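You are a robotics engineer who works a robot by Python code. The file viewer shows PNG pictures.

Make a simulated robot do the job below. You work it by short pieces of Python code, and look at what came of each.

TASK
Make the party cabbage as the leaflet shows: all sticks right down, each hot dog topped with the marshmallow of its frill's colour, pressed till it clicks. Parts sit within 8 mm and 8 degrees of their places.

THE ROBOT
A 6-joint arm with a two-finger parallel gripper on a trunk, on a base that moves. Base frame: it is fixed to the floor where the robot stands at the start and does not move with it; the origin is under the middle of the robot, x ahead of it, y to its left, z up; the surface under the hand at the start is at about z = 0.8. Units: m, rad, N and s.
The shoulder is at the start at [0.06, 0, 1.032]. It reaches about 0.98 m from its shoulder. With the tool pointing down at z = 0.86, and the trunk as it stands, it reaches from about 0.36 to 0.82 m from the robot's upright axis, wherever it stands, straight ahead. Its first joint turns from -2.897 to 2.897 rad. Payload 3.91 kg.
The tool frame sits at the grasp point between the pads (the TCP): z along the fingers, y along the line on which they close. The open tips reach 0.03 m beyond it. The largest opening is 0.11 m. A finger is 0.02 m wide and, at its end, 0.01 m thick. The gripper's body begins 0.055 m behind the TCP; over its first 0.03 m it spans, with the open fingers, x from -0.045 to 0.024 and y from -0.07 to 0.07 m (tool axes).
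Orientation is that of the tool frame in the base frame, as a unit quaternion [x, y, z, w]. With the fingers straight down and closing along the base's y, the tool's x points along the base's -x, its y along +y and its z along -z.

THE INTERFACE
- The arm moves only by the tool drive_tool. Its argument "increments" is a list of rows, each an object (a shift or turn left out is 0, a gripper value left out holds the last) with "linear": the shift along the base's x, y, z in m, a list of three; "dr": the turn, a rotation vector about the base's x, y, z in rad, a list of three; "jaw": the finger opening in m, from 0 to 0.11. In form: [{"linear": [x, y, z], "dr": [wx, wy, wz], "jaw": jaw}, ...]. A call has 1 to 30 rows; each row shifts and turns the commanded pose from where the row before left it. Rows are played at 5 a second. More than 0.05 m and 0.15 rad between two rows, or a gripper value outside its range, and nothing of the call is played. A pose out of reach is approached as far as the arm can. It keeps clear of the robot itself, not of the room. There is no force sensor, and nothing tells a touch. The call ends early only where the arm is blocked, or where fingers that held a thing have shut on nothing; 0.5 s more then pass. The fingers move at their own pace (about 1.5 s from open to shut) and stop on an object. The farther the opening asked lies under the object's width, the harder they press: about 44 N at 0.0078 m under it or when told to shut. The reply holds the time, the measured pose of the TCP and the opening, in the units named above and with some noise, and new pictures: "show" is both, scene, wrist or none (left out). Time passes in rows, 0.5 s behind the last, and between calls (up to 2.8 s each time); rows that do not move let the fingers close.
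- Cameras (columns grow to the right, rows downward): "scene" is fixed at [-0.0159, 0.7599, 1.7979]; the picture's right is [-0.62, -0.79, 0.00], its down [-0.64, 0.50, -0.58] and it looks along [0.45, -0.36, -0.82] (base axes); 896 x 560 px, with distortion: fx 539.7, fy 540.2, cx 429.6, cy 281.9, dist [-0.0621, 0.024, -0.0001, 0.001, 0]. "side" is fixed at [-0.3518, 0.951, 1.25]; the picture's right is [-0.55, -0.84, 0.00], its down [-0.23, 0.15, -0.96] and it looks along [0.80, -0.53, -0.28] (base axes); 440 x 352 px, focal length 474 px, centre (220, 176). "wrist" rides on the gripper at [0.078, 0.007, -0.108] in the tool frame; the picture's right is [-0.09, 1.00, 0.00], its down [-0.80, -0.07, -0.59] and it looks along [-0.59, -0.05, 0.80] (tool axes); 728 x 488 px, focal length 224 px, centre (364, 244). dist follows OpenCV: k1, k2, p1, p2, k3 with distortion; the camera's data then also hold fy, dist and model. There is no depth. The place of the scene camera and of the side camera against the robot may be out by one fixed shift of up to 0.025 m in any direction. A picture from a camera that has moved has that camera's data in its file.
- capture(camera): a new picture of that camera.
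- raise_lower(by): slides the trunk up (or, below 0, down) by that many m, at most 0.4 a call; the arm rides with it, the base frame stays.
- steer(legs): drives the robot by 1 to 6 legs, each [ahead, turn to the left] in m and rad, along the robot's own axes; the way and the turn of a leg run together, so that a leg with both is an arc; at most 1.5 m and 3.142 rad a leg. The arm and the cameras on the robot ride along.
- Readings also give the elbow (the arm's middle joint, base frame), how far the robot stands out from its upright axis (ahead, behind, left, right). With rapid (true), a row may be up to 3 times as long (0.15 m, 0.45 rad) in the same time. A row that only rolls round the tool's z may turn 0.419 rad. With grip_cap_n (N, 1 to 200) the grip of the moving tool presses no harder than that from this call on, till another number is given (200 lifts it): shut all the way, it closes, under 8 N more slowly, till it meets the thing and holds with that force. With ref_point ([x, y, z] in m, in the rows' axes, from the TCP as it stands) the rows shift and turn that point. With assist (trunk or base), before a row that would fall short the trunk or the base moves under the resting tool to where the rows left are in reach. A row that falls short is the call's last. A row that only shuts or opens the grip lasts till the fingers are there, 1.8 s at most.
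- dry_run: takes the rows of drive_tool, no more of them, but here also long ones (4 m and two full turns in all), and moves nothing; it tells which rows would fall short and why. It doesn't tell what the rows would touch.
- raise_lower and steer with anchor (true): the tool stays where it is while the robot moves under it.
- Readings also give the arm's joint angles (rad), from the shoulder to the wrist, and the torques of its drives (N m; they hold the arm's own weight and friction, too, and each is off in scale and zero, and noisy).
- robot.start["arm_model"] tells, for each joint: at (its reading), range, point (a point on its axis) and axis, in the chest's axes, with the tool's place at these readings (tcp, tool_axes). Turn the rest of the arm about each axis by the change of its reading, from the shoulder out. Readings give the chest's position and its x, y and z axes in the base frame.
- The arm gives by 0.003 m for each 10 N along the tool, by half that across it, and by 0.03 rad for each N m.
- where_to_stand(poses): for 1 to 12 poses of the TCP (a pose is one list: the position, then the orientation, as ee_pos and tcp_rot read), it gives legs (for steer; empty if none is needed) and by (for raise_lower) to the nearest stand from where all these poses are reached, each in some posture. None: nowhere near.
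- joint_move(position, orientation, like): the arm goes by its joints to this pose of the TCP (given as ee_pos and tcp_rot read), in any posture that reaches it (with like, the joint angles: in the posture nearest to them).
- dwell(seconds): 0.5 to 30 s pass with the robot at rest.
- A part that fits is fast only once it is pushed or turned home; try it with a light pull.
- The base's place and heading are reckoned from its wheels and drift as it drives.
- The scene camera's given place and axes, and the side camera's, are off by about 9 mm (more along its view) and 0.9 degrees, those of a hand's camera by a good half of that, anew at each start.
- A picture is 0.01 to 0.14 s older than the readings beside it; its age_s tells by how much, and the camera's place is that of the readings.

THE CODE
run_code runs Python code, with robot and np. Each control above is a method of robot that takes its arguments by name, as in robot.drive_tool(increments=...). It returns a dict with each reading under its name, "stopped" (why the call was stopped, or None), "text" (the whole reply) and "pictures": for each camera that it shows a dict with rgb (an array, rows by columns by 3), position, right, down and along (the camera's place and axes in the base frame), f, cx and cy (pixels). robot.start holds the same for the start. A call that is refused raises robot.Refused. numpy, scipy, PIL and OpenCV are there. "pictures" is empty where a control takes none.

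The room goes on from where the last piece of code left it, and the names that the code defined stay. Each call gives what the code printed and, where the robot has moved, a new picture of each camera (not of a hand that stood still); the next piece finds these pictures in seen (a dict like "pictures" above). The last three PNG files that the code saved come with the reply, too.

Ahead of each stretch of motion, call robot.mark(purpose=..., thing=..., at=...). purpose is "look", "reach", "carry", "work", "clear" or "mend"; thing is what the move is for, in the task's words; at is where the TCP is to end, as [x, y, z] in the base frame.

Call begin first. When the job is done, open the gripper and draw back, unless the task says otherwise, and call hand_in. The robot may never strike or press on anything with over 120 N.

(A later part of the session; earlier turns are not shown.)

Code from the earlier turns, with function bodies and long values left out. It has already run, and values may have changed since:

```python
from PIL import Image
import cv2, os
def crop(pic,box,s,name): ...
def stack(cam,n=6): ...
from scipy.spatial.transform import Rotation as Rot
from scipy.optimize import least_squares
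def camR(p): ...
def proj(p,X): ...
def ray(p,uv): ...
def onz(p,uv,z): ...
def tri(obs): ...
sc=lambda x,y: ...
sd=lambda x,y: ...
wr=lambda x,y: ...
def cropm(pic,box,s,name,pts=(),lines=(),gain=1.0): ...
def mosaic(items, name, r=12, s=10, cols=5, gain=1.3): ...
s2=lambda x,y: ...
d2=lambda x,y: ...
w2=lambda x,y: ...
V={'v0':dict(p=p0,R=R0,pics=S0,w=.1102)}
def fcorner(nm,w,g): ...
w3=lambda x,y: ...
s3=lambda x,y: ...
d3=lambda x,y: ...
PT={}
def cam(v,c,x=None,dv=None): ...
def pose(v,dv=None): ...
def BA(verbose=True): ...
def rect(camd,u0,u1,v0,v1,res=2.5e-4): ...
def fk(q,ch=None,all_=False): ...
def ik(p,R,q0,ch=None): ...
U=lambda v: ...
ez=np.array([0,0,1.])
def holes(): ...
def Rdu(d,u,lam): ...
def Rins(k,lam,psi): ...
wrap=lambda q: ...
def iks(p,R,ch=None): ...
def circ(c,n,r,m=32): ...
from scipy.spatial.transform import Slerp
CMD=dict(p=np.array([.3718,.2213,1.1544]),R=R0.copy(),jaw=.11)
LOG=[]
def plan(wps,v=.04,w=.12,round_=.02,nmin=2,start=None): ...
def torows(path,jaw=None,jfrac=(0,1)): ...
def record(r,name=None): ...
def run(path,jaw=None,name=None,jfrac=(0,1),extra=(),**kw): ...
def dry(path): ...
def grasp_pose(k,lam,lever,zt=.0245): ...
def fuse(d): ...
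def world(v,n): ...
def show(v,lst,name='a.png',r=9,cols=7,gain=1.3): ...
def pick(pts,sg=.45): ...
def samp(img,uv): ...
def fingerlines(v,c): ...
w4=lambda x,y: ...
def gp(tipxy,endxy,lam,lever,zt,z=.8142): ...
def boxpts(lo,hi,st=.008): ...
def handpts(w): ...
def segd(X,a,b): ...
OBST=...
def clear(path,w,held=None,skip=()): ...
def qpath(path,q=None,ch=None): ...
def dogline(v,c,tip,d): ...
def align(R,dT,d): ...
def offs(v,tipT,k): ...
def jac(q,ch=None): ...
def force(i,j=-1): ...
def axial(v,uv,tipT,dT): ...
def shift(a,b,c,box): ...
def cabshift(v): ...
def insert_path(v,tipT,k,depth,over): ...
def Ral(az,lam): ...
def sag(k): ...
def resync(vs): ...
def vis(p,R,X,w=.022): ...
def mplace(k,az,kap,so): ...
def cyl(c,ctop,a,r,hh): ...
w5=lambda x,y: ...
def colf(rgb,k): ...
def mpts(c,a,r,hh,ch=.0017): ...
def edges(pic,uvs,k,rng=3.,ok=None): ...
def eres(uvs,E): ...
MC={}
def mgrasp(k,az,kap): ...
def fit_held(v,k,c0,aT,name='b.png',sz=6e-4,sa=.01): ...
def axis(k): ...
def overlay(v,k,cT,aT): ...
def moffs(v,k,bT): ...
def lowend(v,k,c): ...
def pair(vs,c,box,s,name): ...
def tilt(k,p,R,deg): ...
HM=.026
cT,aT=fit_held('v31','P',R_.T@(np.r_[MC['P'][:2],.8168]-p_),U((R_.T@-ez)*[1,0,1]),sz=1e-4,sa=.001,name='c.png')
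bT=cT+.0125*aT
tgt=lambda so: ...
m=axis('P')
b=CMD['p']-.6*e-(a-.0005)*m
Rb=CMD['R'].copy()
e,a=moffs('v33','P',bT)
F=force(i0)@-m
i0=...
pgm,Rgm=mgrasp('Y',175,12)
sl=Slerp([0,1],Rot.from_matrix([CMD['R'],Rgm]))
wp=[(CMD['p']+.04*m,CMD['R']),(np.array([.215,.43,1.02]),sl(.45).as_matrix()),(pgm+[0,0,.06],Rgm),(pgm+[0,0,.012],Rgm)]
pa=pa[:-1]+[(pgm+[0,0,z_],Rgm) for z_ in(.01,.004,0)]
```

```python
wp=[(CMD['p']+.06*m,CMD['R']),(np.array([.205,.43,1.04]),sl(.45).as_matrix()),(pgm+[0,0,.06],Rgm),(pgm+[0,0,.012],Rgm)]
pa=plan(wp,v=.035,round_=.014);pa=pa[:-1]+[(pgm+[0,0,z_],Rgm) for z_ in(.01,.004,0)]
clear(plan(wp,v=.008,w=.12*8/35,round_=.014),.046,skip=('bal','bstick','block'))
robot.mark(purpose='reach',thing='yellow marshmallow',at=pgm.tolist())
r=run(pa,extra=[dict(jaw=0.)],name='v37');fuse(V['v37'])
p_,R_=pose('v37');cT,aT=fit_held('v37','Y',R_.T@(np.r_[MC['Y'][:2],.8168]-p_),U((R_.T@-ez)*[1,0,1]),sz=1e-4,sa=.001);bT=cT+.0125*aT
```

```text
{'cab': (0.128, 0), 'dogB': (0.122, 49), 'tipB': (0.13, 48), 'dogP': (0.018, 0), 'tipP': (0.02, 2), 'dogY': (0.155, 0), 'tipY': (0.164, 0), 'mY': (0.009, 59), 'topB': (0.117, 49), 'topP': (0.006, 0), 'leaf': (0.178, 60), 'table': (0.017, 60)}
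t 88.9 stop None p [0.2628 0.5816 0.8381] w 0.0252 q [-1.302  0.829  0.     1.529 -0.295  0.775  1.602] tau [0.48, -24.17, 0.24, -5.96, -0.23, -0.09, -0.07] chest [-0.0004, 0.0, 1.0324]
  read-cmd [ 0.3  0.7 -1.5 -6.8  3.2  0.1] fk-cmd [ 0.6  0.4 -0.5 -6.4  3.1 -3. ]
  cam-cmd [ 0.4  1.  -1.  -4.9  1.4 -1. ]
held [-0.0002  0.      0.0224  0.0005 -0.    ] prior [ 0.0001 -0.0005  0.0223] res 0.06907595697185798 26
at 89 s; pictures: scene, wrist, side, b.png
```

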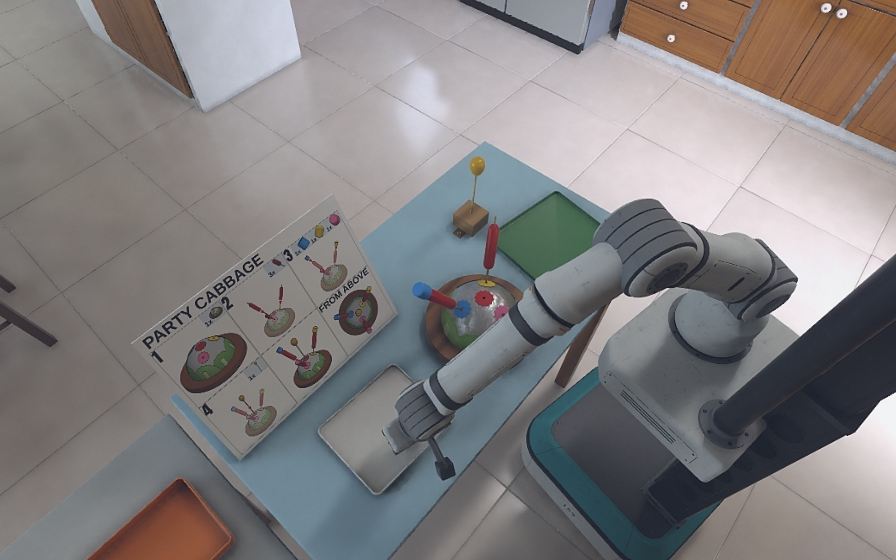

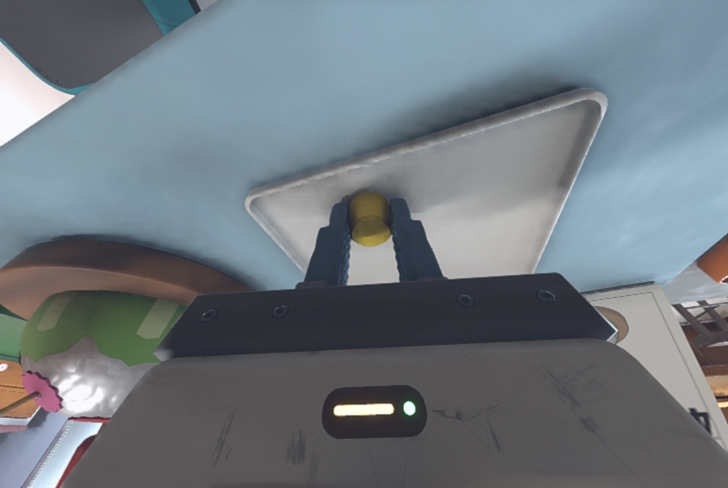

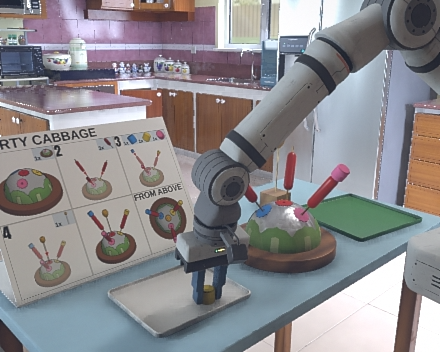

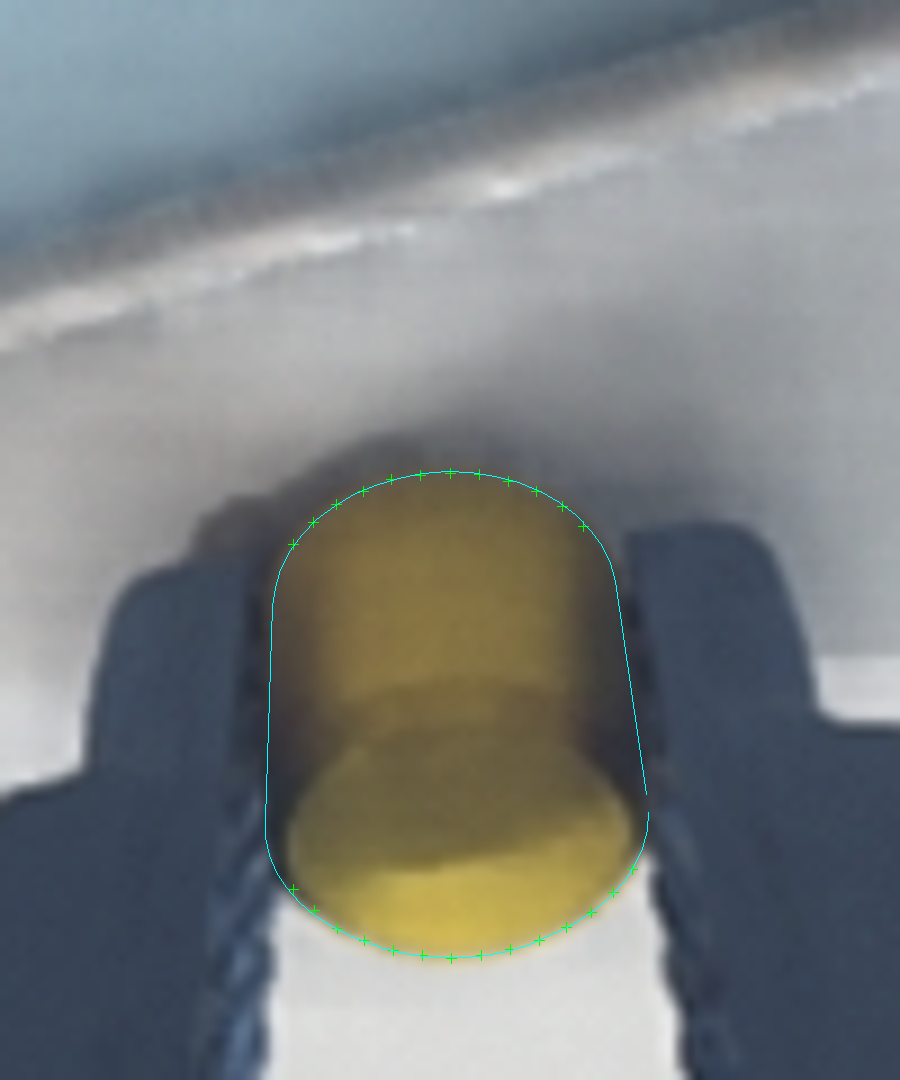

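```python
resync(['v32','v33','v36','v37'])
OBST.pop('mY');heldm=mpts(cT,aT,.013,HM)[::4]
m=axis('Y');Ri=align(Ral(165,-12),aT,-m); tgt=lambda so:(PT['sY']+so*m-Ri@bT,Ri)
sl=Slerp([0,1],Rot.from_matrix([CMD['R'],Ri]))
wp=[(CMD['p']+[0,0,.06],CMD['R']),(np.array([.305,.44,1.06]),sl(.35).as_matrix()),(np.array([.42,.27,1.095]),sl(.85).as_matrix()),tgt(.056),tgt(.028)]
pa=plan(wp,v=.038,w=.12,round_=.016);fine=plan(wp,v=.0095,w=.03,round_=.016);clear(fine,.028,heldm);L=qpath(pa);print(len(pa));clear([tgt(-.02)],.046,skip=('dogY','tipY'))
```

```text
resync [-0.6749  0.3597 -0.3566] [-5.292   2.8102 -1.0522]
{'cab': (0.131, 0), 'bal': (0.094, 67), 'bstick': (0.115, 67), 'block': (0.191, 67), 'dogB': (0.075, 36), 'tipB': (0.078, 36), 'dogP': (0.099, 38), 'tipP': (0.108, 38), 'dogY': (0.047, 67), 'tipY': (0.027, 67), 'topB': (0.064, 36), 'topP': (0.097, 38), 'leaf': (0.18, 0), 'table': (0.004, 0)}
qend [-0.26  0.29  0.    1.86  0.51  1.17  0.31] margin [1.56 1.25 0.64 2.35 0.79 1.41] min|q6| 0.79 maxstep 0.13
19
{'cab': (0.123, 0), 'bal': (0.086, 0), 'bstick': (0.106, 0), 'block': (0.175, 0), 'dogB': (0.151, 0), 'tipB': (0.16, 0), 'dogP': (0.163, 0), 'tipP': (0.171, 0), 'topB': (0.168, 0), 'topP': (0.189, 0), 'leaf': (0.222, 0), 'table': (0.173, 0)}
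at 89 s; pictures: none, as the robot has not moved
```

```python
robot.mark(purpose='carry',thing='yellow marshmallow',at=tgt(-.017)[0].tolist())
r=run(pa,name='v38');fuse(V['v38'])
overlay('v38','Y',cT,aT);show('v38',[('wrist',['sY','red','blue','pink','bh'])],r=14,cols=6,gain=1.2)
```

```text
t 93.2 stop None p [0.4796 0.206  1.0549] w 0.0251 q [-0.255  0.288  0.     1.854  0.511  1.18   0.307] tau [-0.01, -15.34, 0.18, -6.87, 0.27, 0.14, 0.02] chest [-0.0003, 0.0, 1.0324]
  read-cmd [ 0.4  1.  -0.1  1.7  3.4  2.9] fk-cmd [0.1 0.1 0.9 2.2 2.6 4.8]
  cam-cmd [ 0.6 -0.5 -0.4  2.   4.8 -0.8]
at 93 s; pictures: scene, wrist, side, b.png, a.png
```

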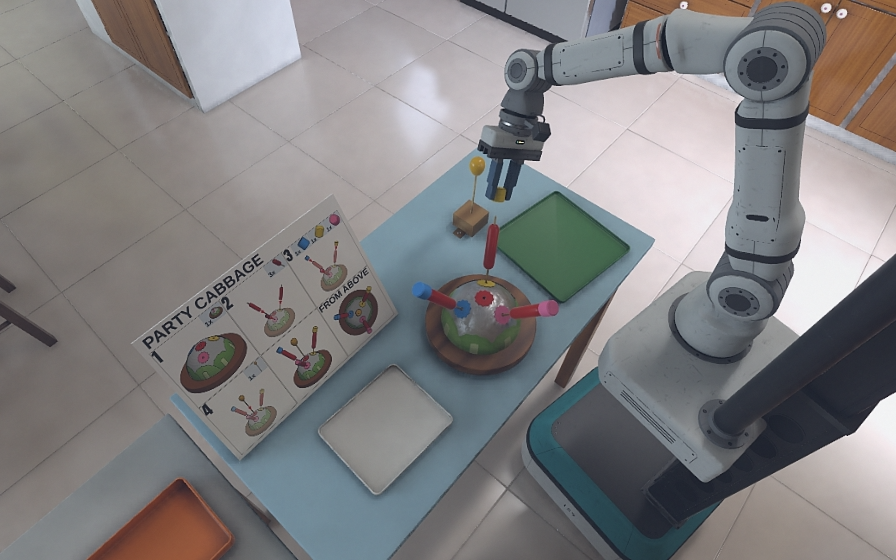

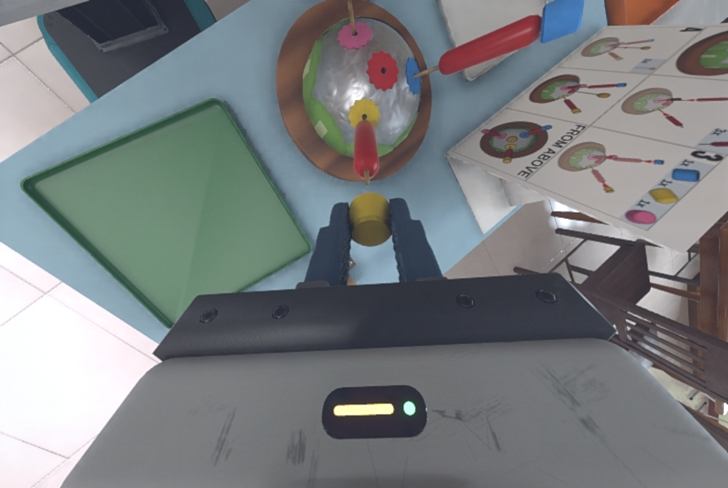

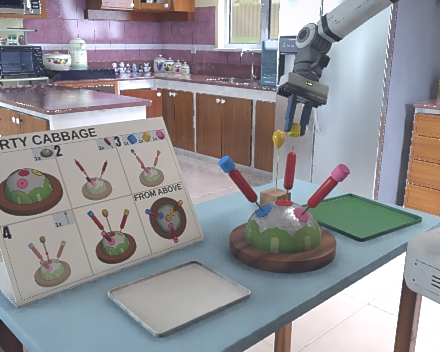

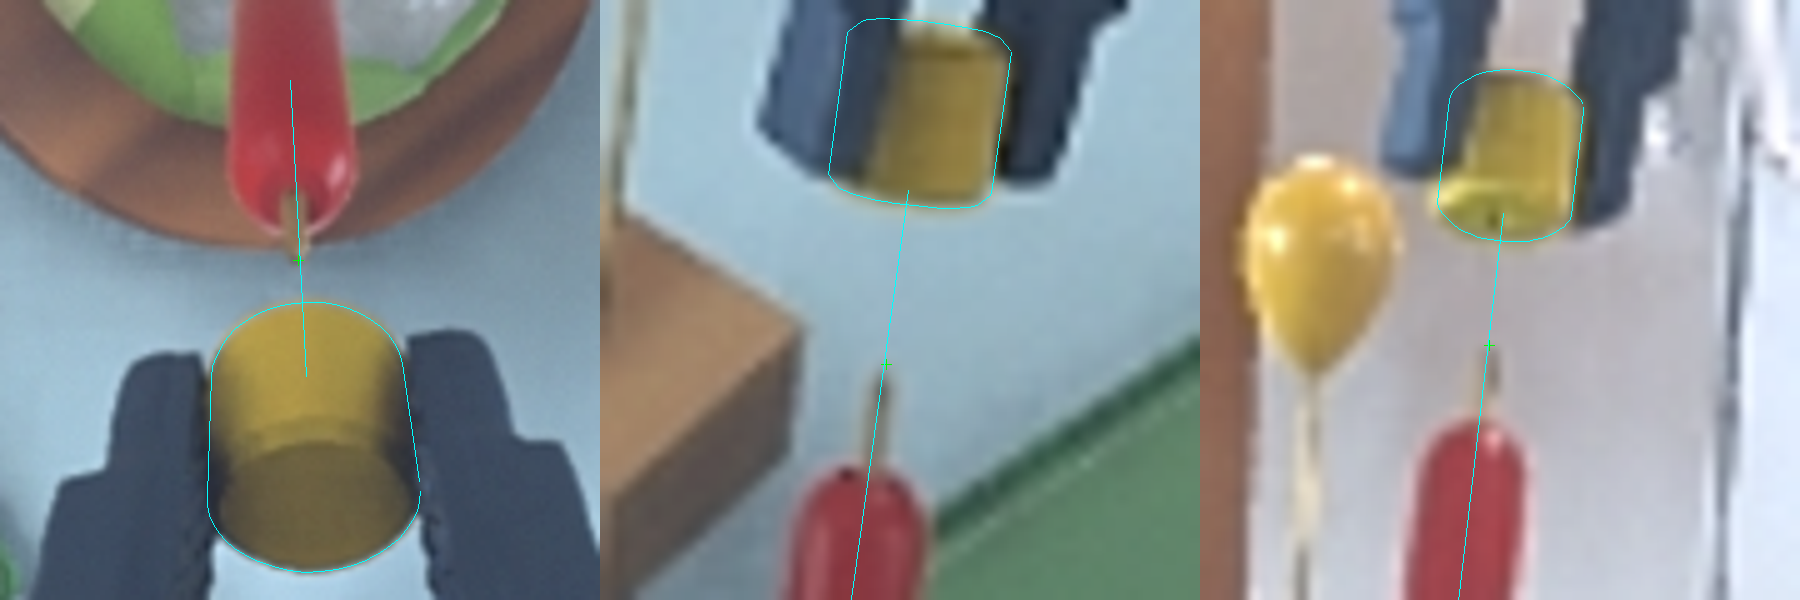

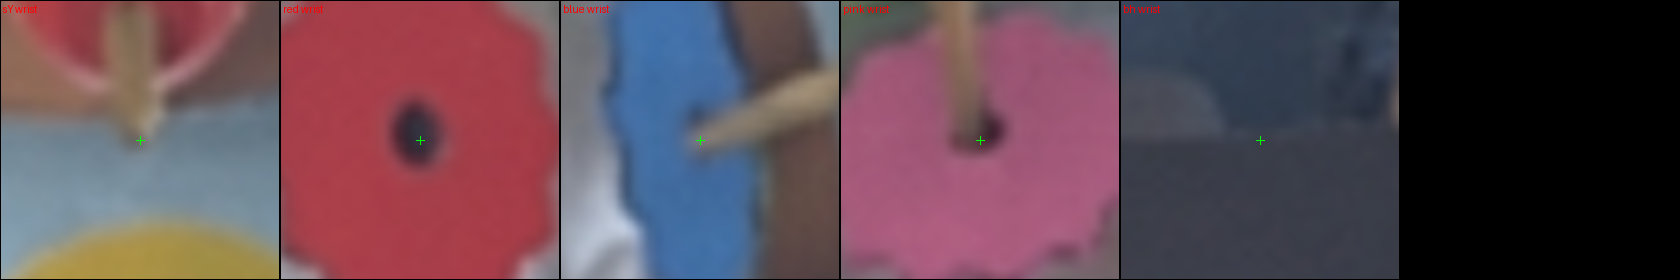

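```python
pick([(138,146,.4),(416,134,.25),(699,133,.4),(976,133,.4)]);BA(False);H=holes()
e,a=moffs('v38','Y',bT);m=axis('Y');assert np.linalg.norm(e)<.002
b=CMD['p']-e-a*m;i0=len(LOG)-1;Rb=CMD['R'].copy()
robot.mark(purpose='work',thing='yellow marshmallow',at=(b-.018*m).tolist())
r=run([(b+s*m,Rb) for s in(.022,.013,.005,.001,-.002,-.005,-.008)],name='v39');fuse(V['v39']);e,a=moffs('v39','Y',bT);F=force(i0)@-m;print(F)
if F<6 and a<-.006:
    i0=len(LOG)-1
    r=run([(b+s*m,Rb) for s in(-.012,-.017,-.021,-.025,-.0275)],name='v40');fuse(V['v40']);moffs('v40','Y',bT);print(force(i0)@-m);cabshift('v40');print(shift('v39','v40','wrist',(352,205,390,250)))
    overlay('v40','Y',cT,aT)
else: overlay('v39','Y',cT,aT)
```

```text
along 28.11 lat y 0.57 lat u -0.57 u [ 0.85 -0.13 -0.51] ang 0.1
t 94.9 stop None p [0.4654 0.2223 1.0252] w 0.0251 q [-0.295  0.302  0.     1.925  0.543  1.089  0.293] tau [0.25, -16.11, 0.11, -6.57, 0.32, 0.22, 0.0] chest [-0.0002, 0.0, 1.0324]
  read-cmd [ 0.8  1.8 -0.6  1.7  3.4  2.9] fk-cmd [-0.1  0.5  0.5  3.4  2.9  1.4]
  cam-cmd [-0.2  0.4 -0.5  1.   4.5 -2.1]
along -8.64 lat y 0.27 lat u -0.41 u [ 0.85 -0.13 -0.51] ang 0.11
dtau [ 0.26 -0.77  0.3   0.05  0.08 -0.02] F [-0.4 -0.4  0.8]
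-0.643462323541032
t 96.1 stop None p [0.4621 0.2249 1.0184] w 0.0251 q [-0.307  0.311  0.     1.941  0.553  1.065  0.286] tau [-6.63, -6.91, -0.29, 0.44, 0.46, 0.59, -0.04] chest [0.0004, -0.0006, 1.033]
  read-cmd [ 5.5 -4.3  8.1  3.9  2.7  4.5] fk-cmd [ 4.8 -3.9  7.5  3.7  4.3  3.5]
  cam-cmd [ 5.4 -5.3  7.7  7.3  2.3  0.8]
along -17.5 lat y -0.2 lat u 0.5 u [ 0.85 -0.13 -0.51] ang 0.1
dtau [-6.88  9.2   7.01  0.14  0.37 -0.04] F [ -7.3  11.5 -20.7]
24.568144888223095
cab shift px (array([ 0.02, -0.04], dtype=float32), 0.981) (array([-0.03,  0.17], dtype=float32), 0.963)
(array([0.05, 0.02], dtype=float32), 0.999)
at 96 s; pictures: scene, wrist, side, b.png
```

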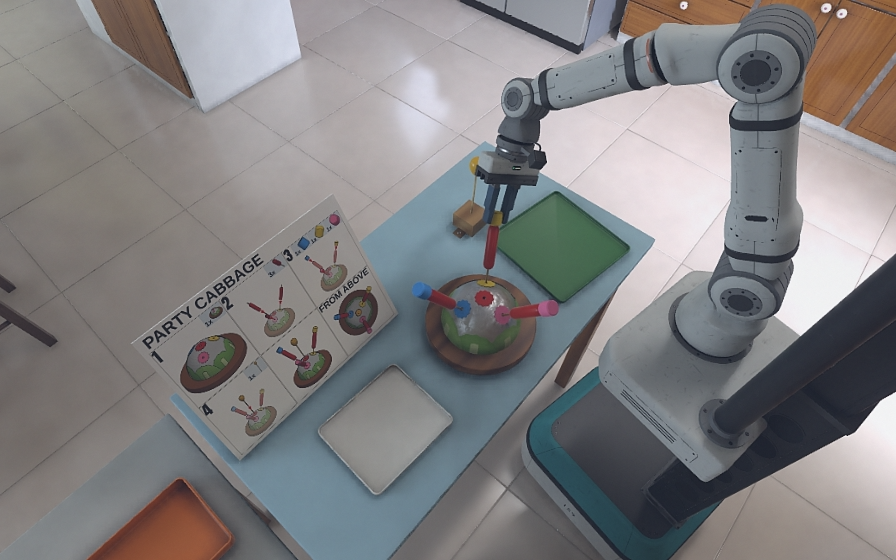

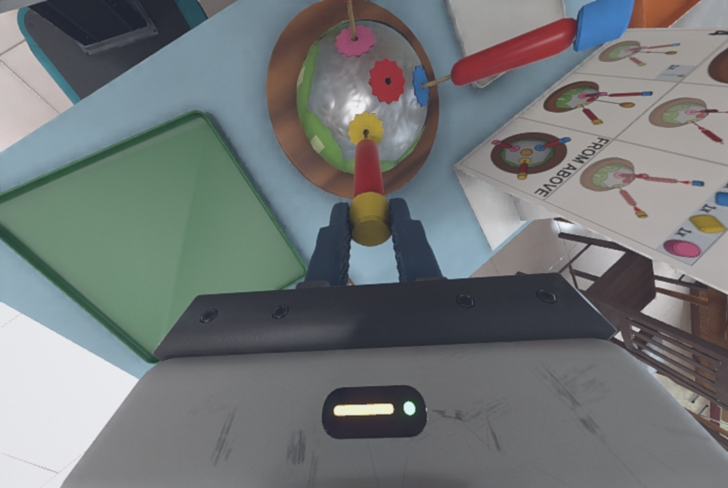

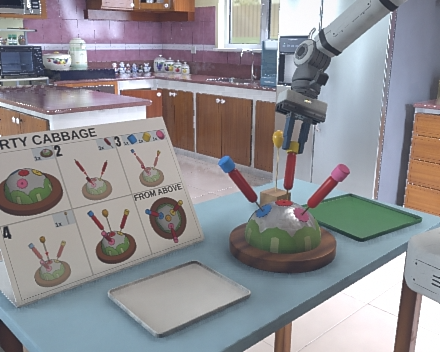

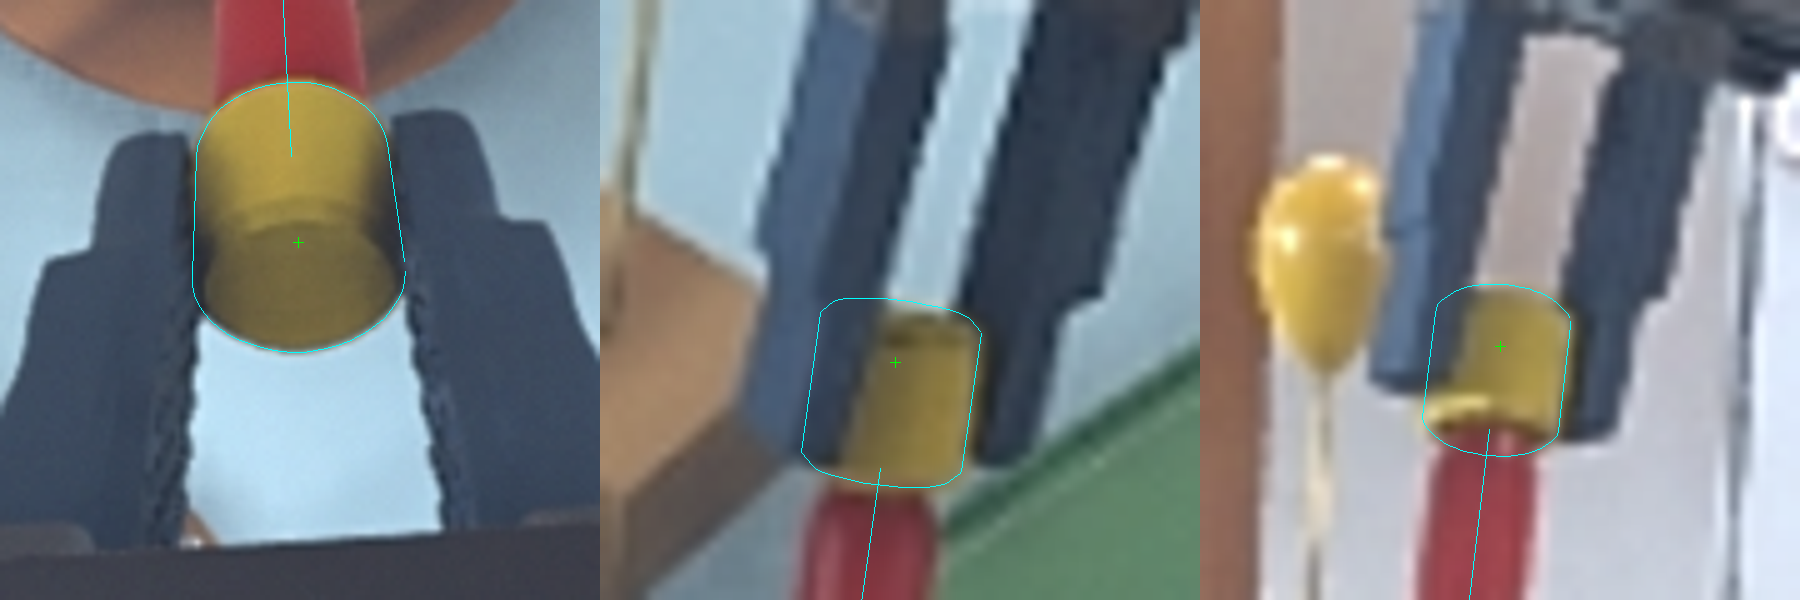

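```python
r=run([tilt('Y',b+s*m,Rb,t) for s,t in((-.0285,0),(-.0285,0),(-.024,.2),(-.019,.7),(-.0165,1.2),(-.0145,1.2),(-.0125,1.2))],name='v41');fuse(V['v41']);moffs('v41','Y',bT);print(force(i0)@-m)
for v in('v38','v40','v41'):print(v,lowend(v,'Y','side'),lowend(v,'Y','scene'))
pair(['v38','v40','v41'],'scene',(470,200,515,295),10,'a.png');pair(['v40','v41'],'wrist',(330,100,410,250),6,'b.png')
show('v32',[('wrist',['bal'])],name='c.png',r=20,cols=1,gain=1.1)
```

```text
t 98.0 stop None p [0.4602 0.2254 1.0239] w 0.0251 q [-0.311  0.293  0.     1.937  0.532  1.066  0.305] tau [0.46, -15.11, 0.09, -7.52, 0.32, 0.2, -0.01] chest [0.0001, -0.0004, 1.0313]
  read-cmd [-0.5  0.6 -0.6  6.9  2.   5.5] fk-cmd [ 0.8 -0.6 -0.5  6.   1.1  4.2]
  cam-cmd [ 1.2 -0.1 -0.5  7.   3.1  3.2]
along -12.92 lat y 1.27 lat u -2.33 u [ 0.85 -0.13 -0.51] ang 1.14
dtau [ 0.21  1.   -0.95  0.   -0.02 -0.01] F [ 0.7 -0.1  0.4]
-0.6052597469219326
v38 31.0 28.6
v40 30.8 28.6
v41 35.4 32.8
at 98 s; pictures: scene, wrist, side, a.png, b.png, c.png
```

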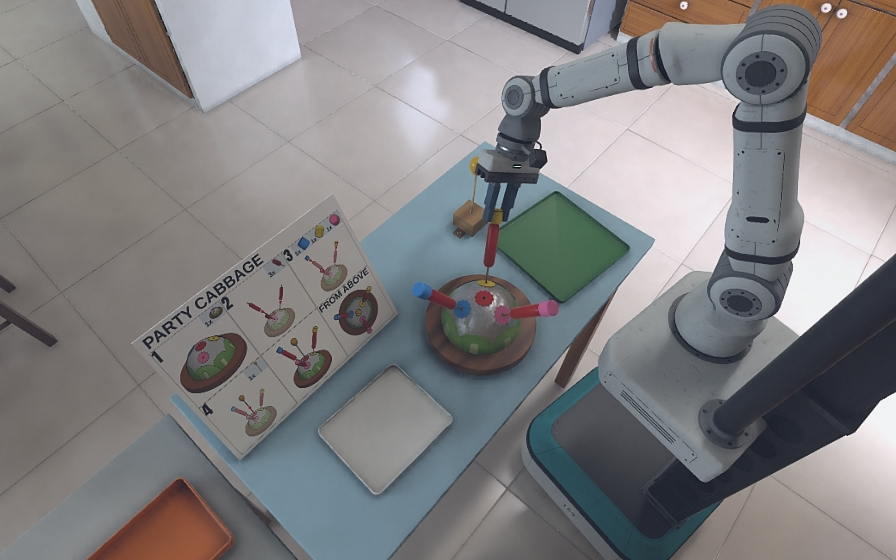

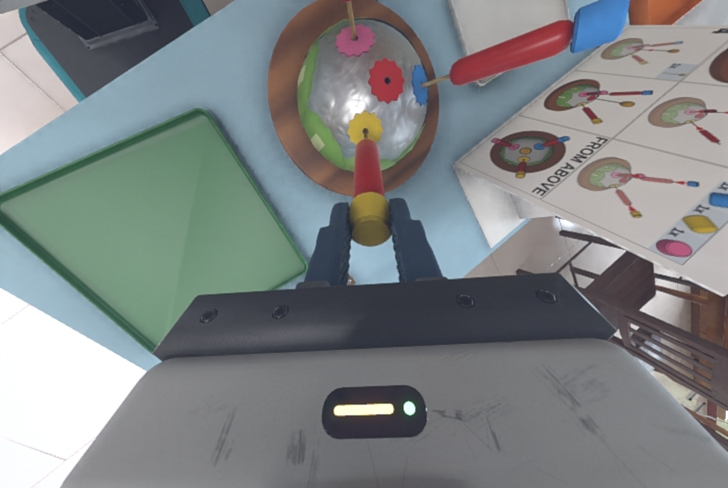

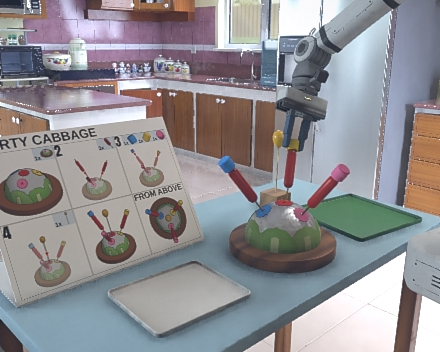

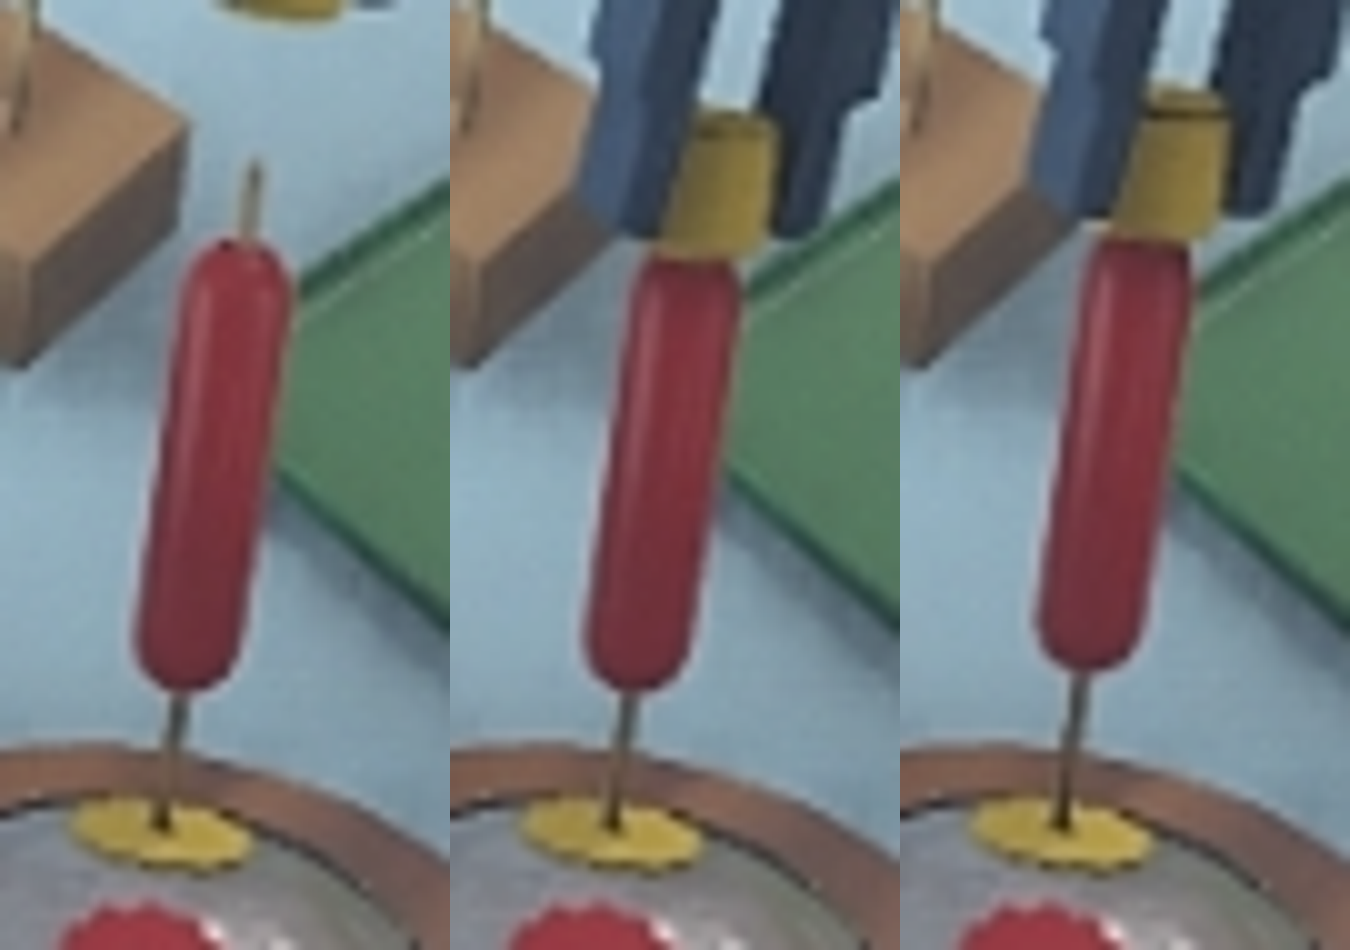

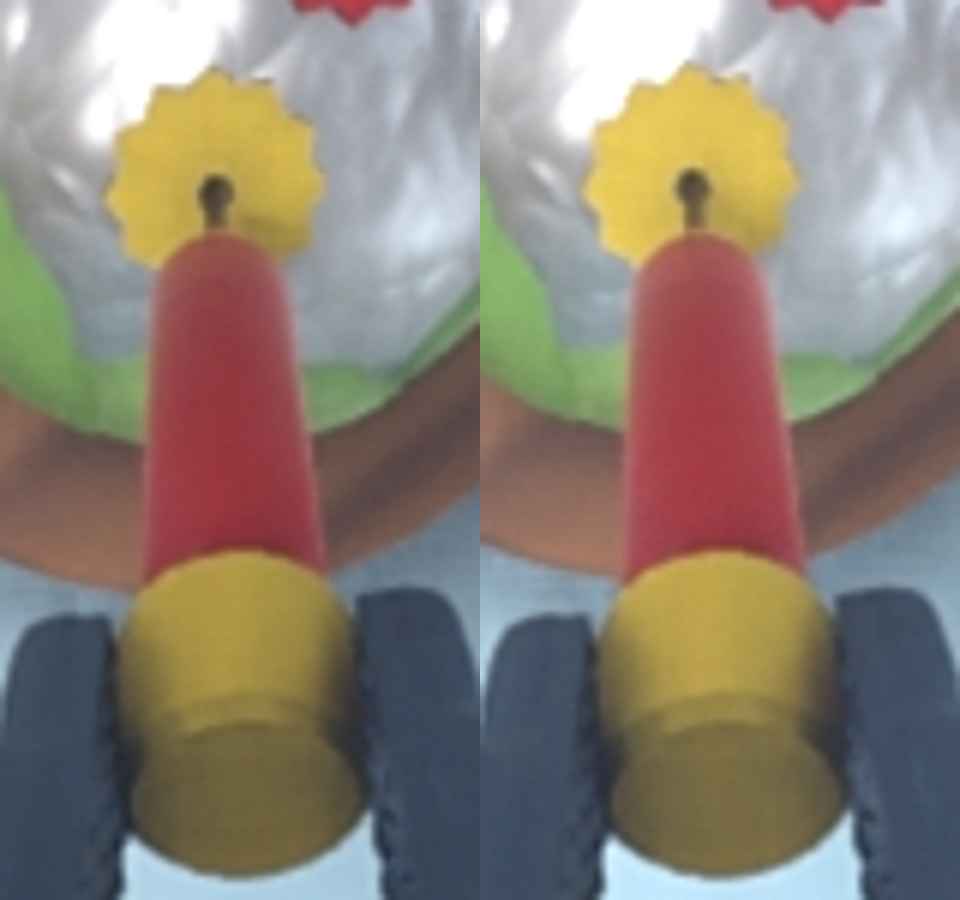

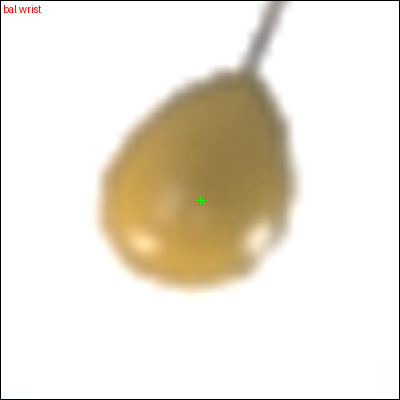

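```python
def egg(c,a,r,up,dn,tipl):
    L=[circ(c+a*np.sin(t)*(up if t>0 else dn),a,r*np.cos(t),24) for t in np.linspace(-1.3,1.55,16)]
    return np.concatenate(L+[circ(c-a*tipl,a,.003,12)])
vs=[('v0','scene'),('v0','side'),('v1','wrist'),('v32','wrist'),('v36','wrist')];cams=[cam(*a) for a in vs]
x=np.r_[PT['bal'],.017,.018,.024,.028]
E_=lambda x:egg(x[:3],U(x[:3]-PT['bh']),*x[3:])
for it in range(4):
    Es=[edges(c,proj(c,E_(x)),'Y',rng=3 if i!=2 else 5) for i,c in enumerate(cams)]
    s=least_squares(lambda x:np.concatenate([eres(proj(c,E_(x)),E) for c,E in zip(cams,Es)]),x,loss='cauchy',f_scale=.7,x_scale=1e-3);x=s.x
BAL=x;print(x,PT['bh'],np.median(abs(s.fun)),[len(E) for E in Es])
M=Image.new('RGB',(2000,400))
for i,c in enumerate(cams):
    uv=proj(c,x[:3]).round().astype(int);rr=40 if i==2 else 20
    M.paste(cropm(c,(uv[0]-rr,uv[1]-rr,uv[0]+rr,uv[1]+rr),200/rr,None,lines=[cv2.convexHull(proj(c,E_(x)).astype(np.float32))[:,0]]),(400*i,0))
M.save('a.png')
```

```text
[0.5932 0.1607 0.9942 0.0162 0.0152 0.0278 0.0288] [0.599  0.1607 0.8392] 0.17720825642082616 [48, 48, 46, 48, 48]
at 98 s; pictures: a.png
```

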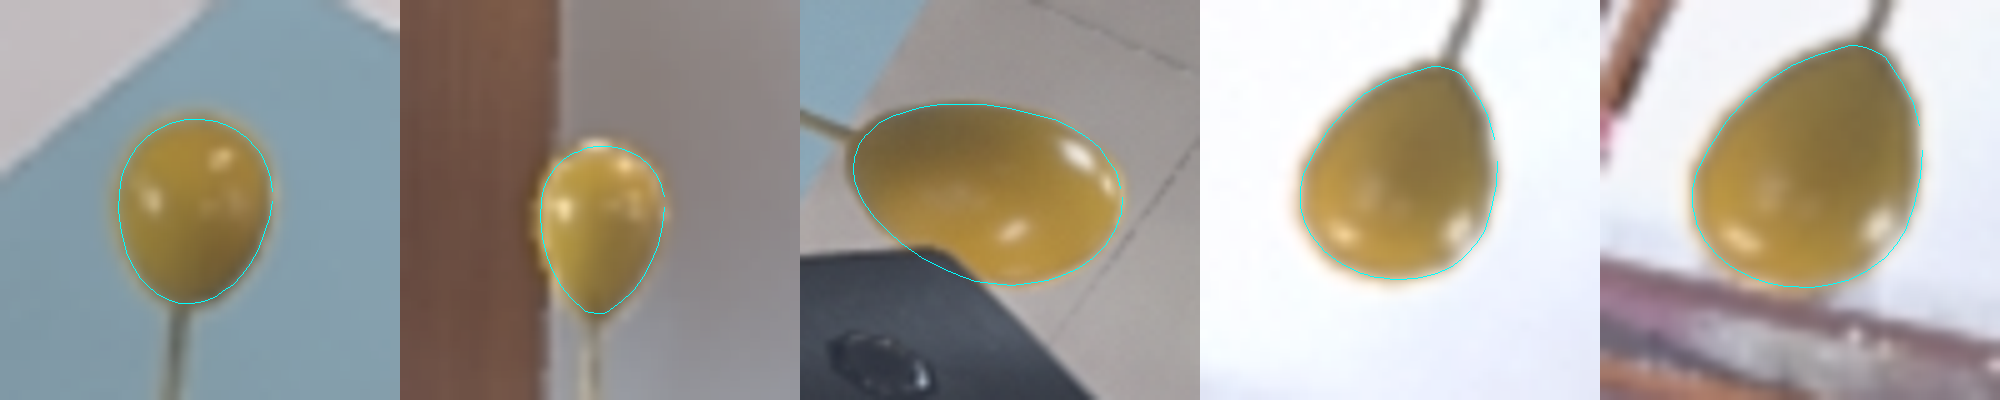

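```python
robot.mark(purpose='work',thing='hot dog',at=tilt('Y',b-.017*m,Rb,.6)[0].tolist())
r=run([tilt('Y',b+s*m,Rb,t) for s,t in((-.0155,1.),(-.0178,.6))],extra=[dict(),dict(jaw=.054)],name='v42');fuse(V['v42']);print(lowend('v42','Y','scene'))
resync(['v41','v42'])
OBST['topY']=(PT['sY']-.008*m,PT['sY'],.016);OBST['bal']=(BAL[:3]-[0,0,.01],BAL[:3],.017)
ab=U(BAL[:3]-PT['bh']-[-.0005,0,0]);Rg=align(Ral(172,0),ez,-ab);pg=BAL[:3]-.014*Rg[:,2]
sl=Slerp([0,1],Rot.from_matrix([CMD['R'],Rg]))
wp=[(CMD['p']+.045*m,CMD['R']),(np.array([.54,.176,1.078]),sl(.6).as_matrix()),(pg+.058*ab,Rg),(pg+.008*ab,Rg)]
pa=plan(wp,v=.025,round_=.013);pa=pa[:-1]+[(pg+z_*ab,Rg) for z_ in(.006,0)]
fine=plan(wp,v=.00625,w=.03,round_=.013);hp=handpts(.054)
dmin=min((segd(p+hp@R.T,*OBST[k][:2])-OBST[k][2]).min() for p,R in fine for k in('bal','topY'));print(dmin);qpath(pa);assert dmin>.005
robot.mark(purpose='reach',thing='balloon stick',at=pg.tolist())
r=run(pa,extra=[dict(jaw=0.)],name='v43',grip_cap_n=16);fuse(V['v43'])
pair(['v38','v43'],'side',(255,105,305,205),9,'a.png');pair(['v43'],'wrist',(310,110,430,260),7,'b.png')
```

```text
t 99.2 stop None p [0.4598 0.2263 1.018 ] w 0.054 q [-0.312  0.3    0.     1.946  0.541  1.056  0.295] tau [0.23, -15.95, -0.29, -6.45, 0.22, 0.22, 0.0] chest [0.0001, -0.0004, 1.0313]
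  read-cmd [ 0.2  0.3 -1.1 -0.2 -1.3  6.2] fk-cmd [ 0.4 -0.9 -0.8  1.9 -1.7  4.5]
  cam-cmd [ 0.  -0.7 -1.8  1.6 -1.2  3.7]
28.6
resync [ 0.3922 -0.3023 -0.8426] [3.9013 0.0963 4.4366]
0.009967051316580815
qend [-0.3   0.47  0.    1.65 -0.01  0.99  0.44] margin [2.56 1.59 0.63 2.33 0.83 2.56] min|q6| 0.99 maxstep 0.11
t 104.1 stop None p [0.5938 0.1611 1.0091] w 0.0345 q [-0.298  0.468  0.     1.648 -0.016  0.995  0.45 ] tau [0.54, -18.74, 0.22, -7.17, 0.04, -0.2, -0.07] chest [0.0002, -0.0004, 1.0313]
  read-cmd [ 1.1  0.3  0.9 -1.8  0.6 -2.6] fk-cmd [ 0.1 -0.5 -1.1 -3.   1.2 -4.1]
  cam-cmd [ 1.2 -0.6  0.1 -2.4 -2.4 -6. ]
at 104 s; pictures: scene, wrist, side, a.png, b.png
```

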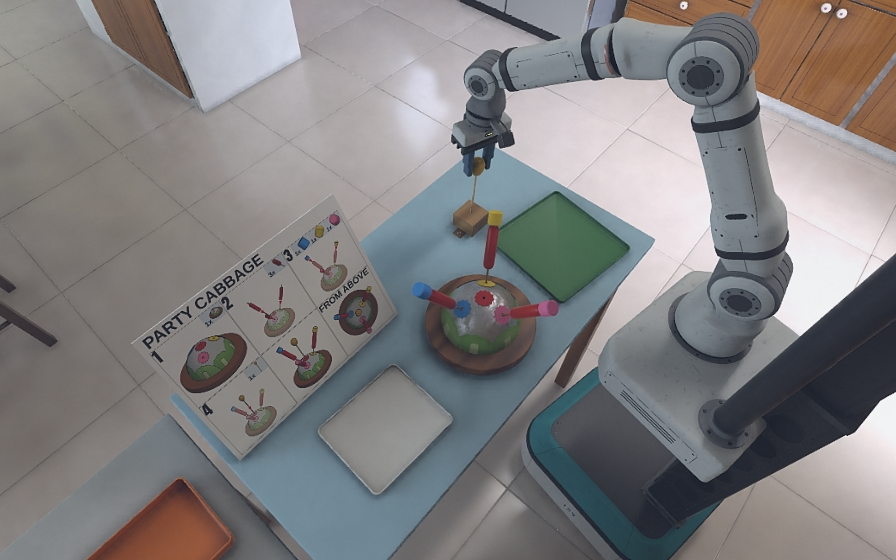

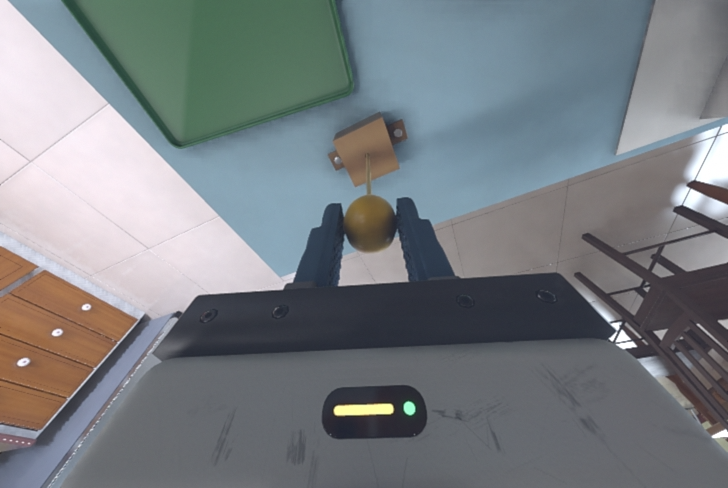

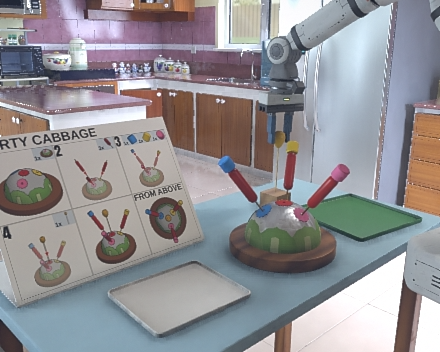

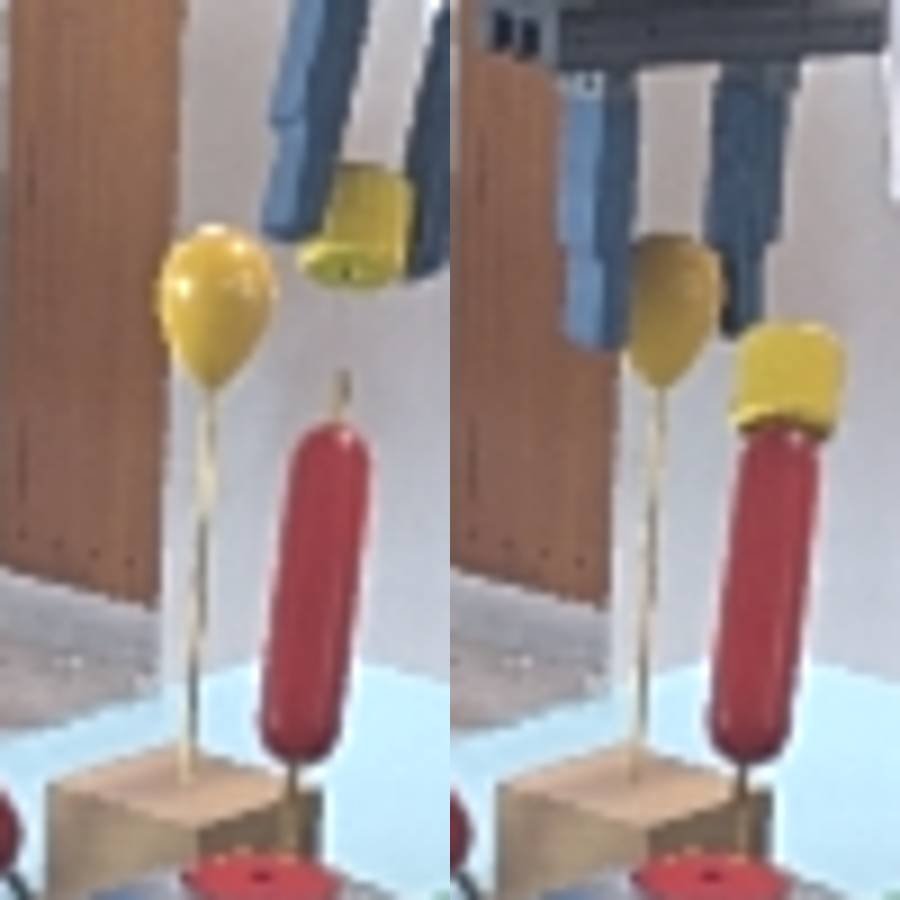

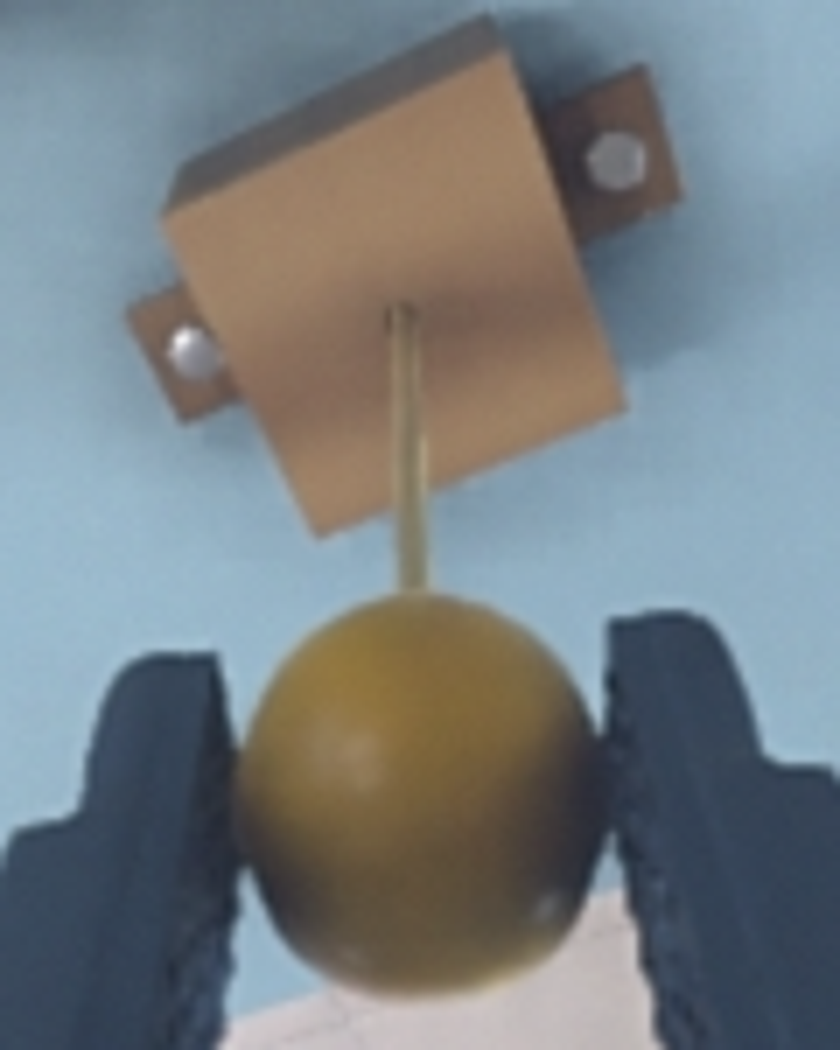

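```python
tipT=np.array([0,0,.014+.192]);dT=ez.copy();held=np.linspace(.0,tipT[2],40)[:,None]*ez
h=H['red'][0];Ri=Ral(172,0)
wp=[(CMD['p']+.075*ab,CMD['R']),(np.array([.505,.315,1.145]),Ri),(h+[0,0,.04+tipT[2]],Ri),(h+[0,0,.012+tipT[2]],Ri)]
pa=plan(wp,v=.028,round_=.016);fine=plan(wp,v=.007,w=.03,round_=.016);clear(fine,.035,held,skip=('bal','bstick','block'));qpath(pa)
print([np.round((p-CMD['p'])@CMD['R']*1e3,1).tolist() for p,R in pa[:5]],len(pa))
robot.mark(purpose='carry',thing='balloon stick',at=(h+[0,0,tipT[2]-.046]).tolist())
r=run(pa,name='v44');fuse(V['v44']);PT['T:L']=tipT.copy()
show('v44',[('wrist',['red','T:L']),('scene',['red','T:L']),('side',['red','T:L'])],r=16,cols=4,gain=1.2)
```

```text
{'cab': (0.013, 62), 'dogB': (0.06, 62), 'tipB': (0.052, 62), 'dogP': (0.06, 62), 'tipP': (0.051, 62), 'dogY': (0.04, 49), 'tipY': (0.049, 49), 'topB': (0.107, 54), 'topP': (0.109, 62), 'topY': (0.066, 31), 'leaf': (0.154, 39), 'table': (0.002, 0)}
qend [-0.81  0.14  0.    1.79 -0.    1.22  0.95] margin [2.05 1.6  0.78 2.85 0.67 2.05] min|q6| 1.01 maxstep 0.06
[[-0.0, 0.0, -8.9], [0.0, 0.0, -26.6], [0.4, 0.5, -52.7], [5.0, 6.8, -73.8], [17.5, 23.8, -85.8]] 18
t 108.2 stop None p [0.3708 0.3293 1.1258] w 0.0345 q [-0.817  0.136  0.     1.787 -0.003  1.216  0.963] tau [0.74, -12.45, 0.18, -7.67, -0.01, -0.08, -0.05] chest [-0.0, -0.0004, 1.0313]
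  read-cmd [ 0.5  1.2  0.1 -0.1 -2.  -6.6] fk-cmd [-0.2  0.9 -0.1  0.1 -3.8 -5.5]
  cam-cmd [ 0.5  2.1  1.5  0.5 -7.  -7.2]
at 108 s; pictures: scene, wrist, side, a.png
```

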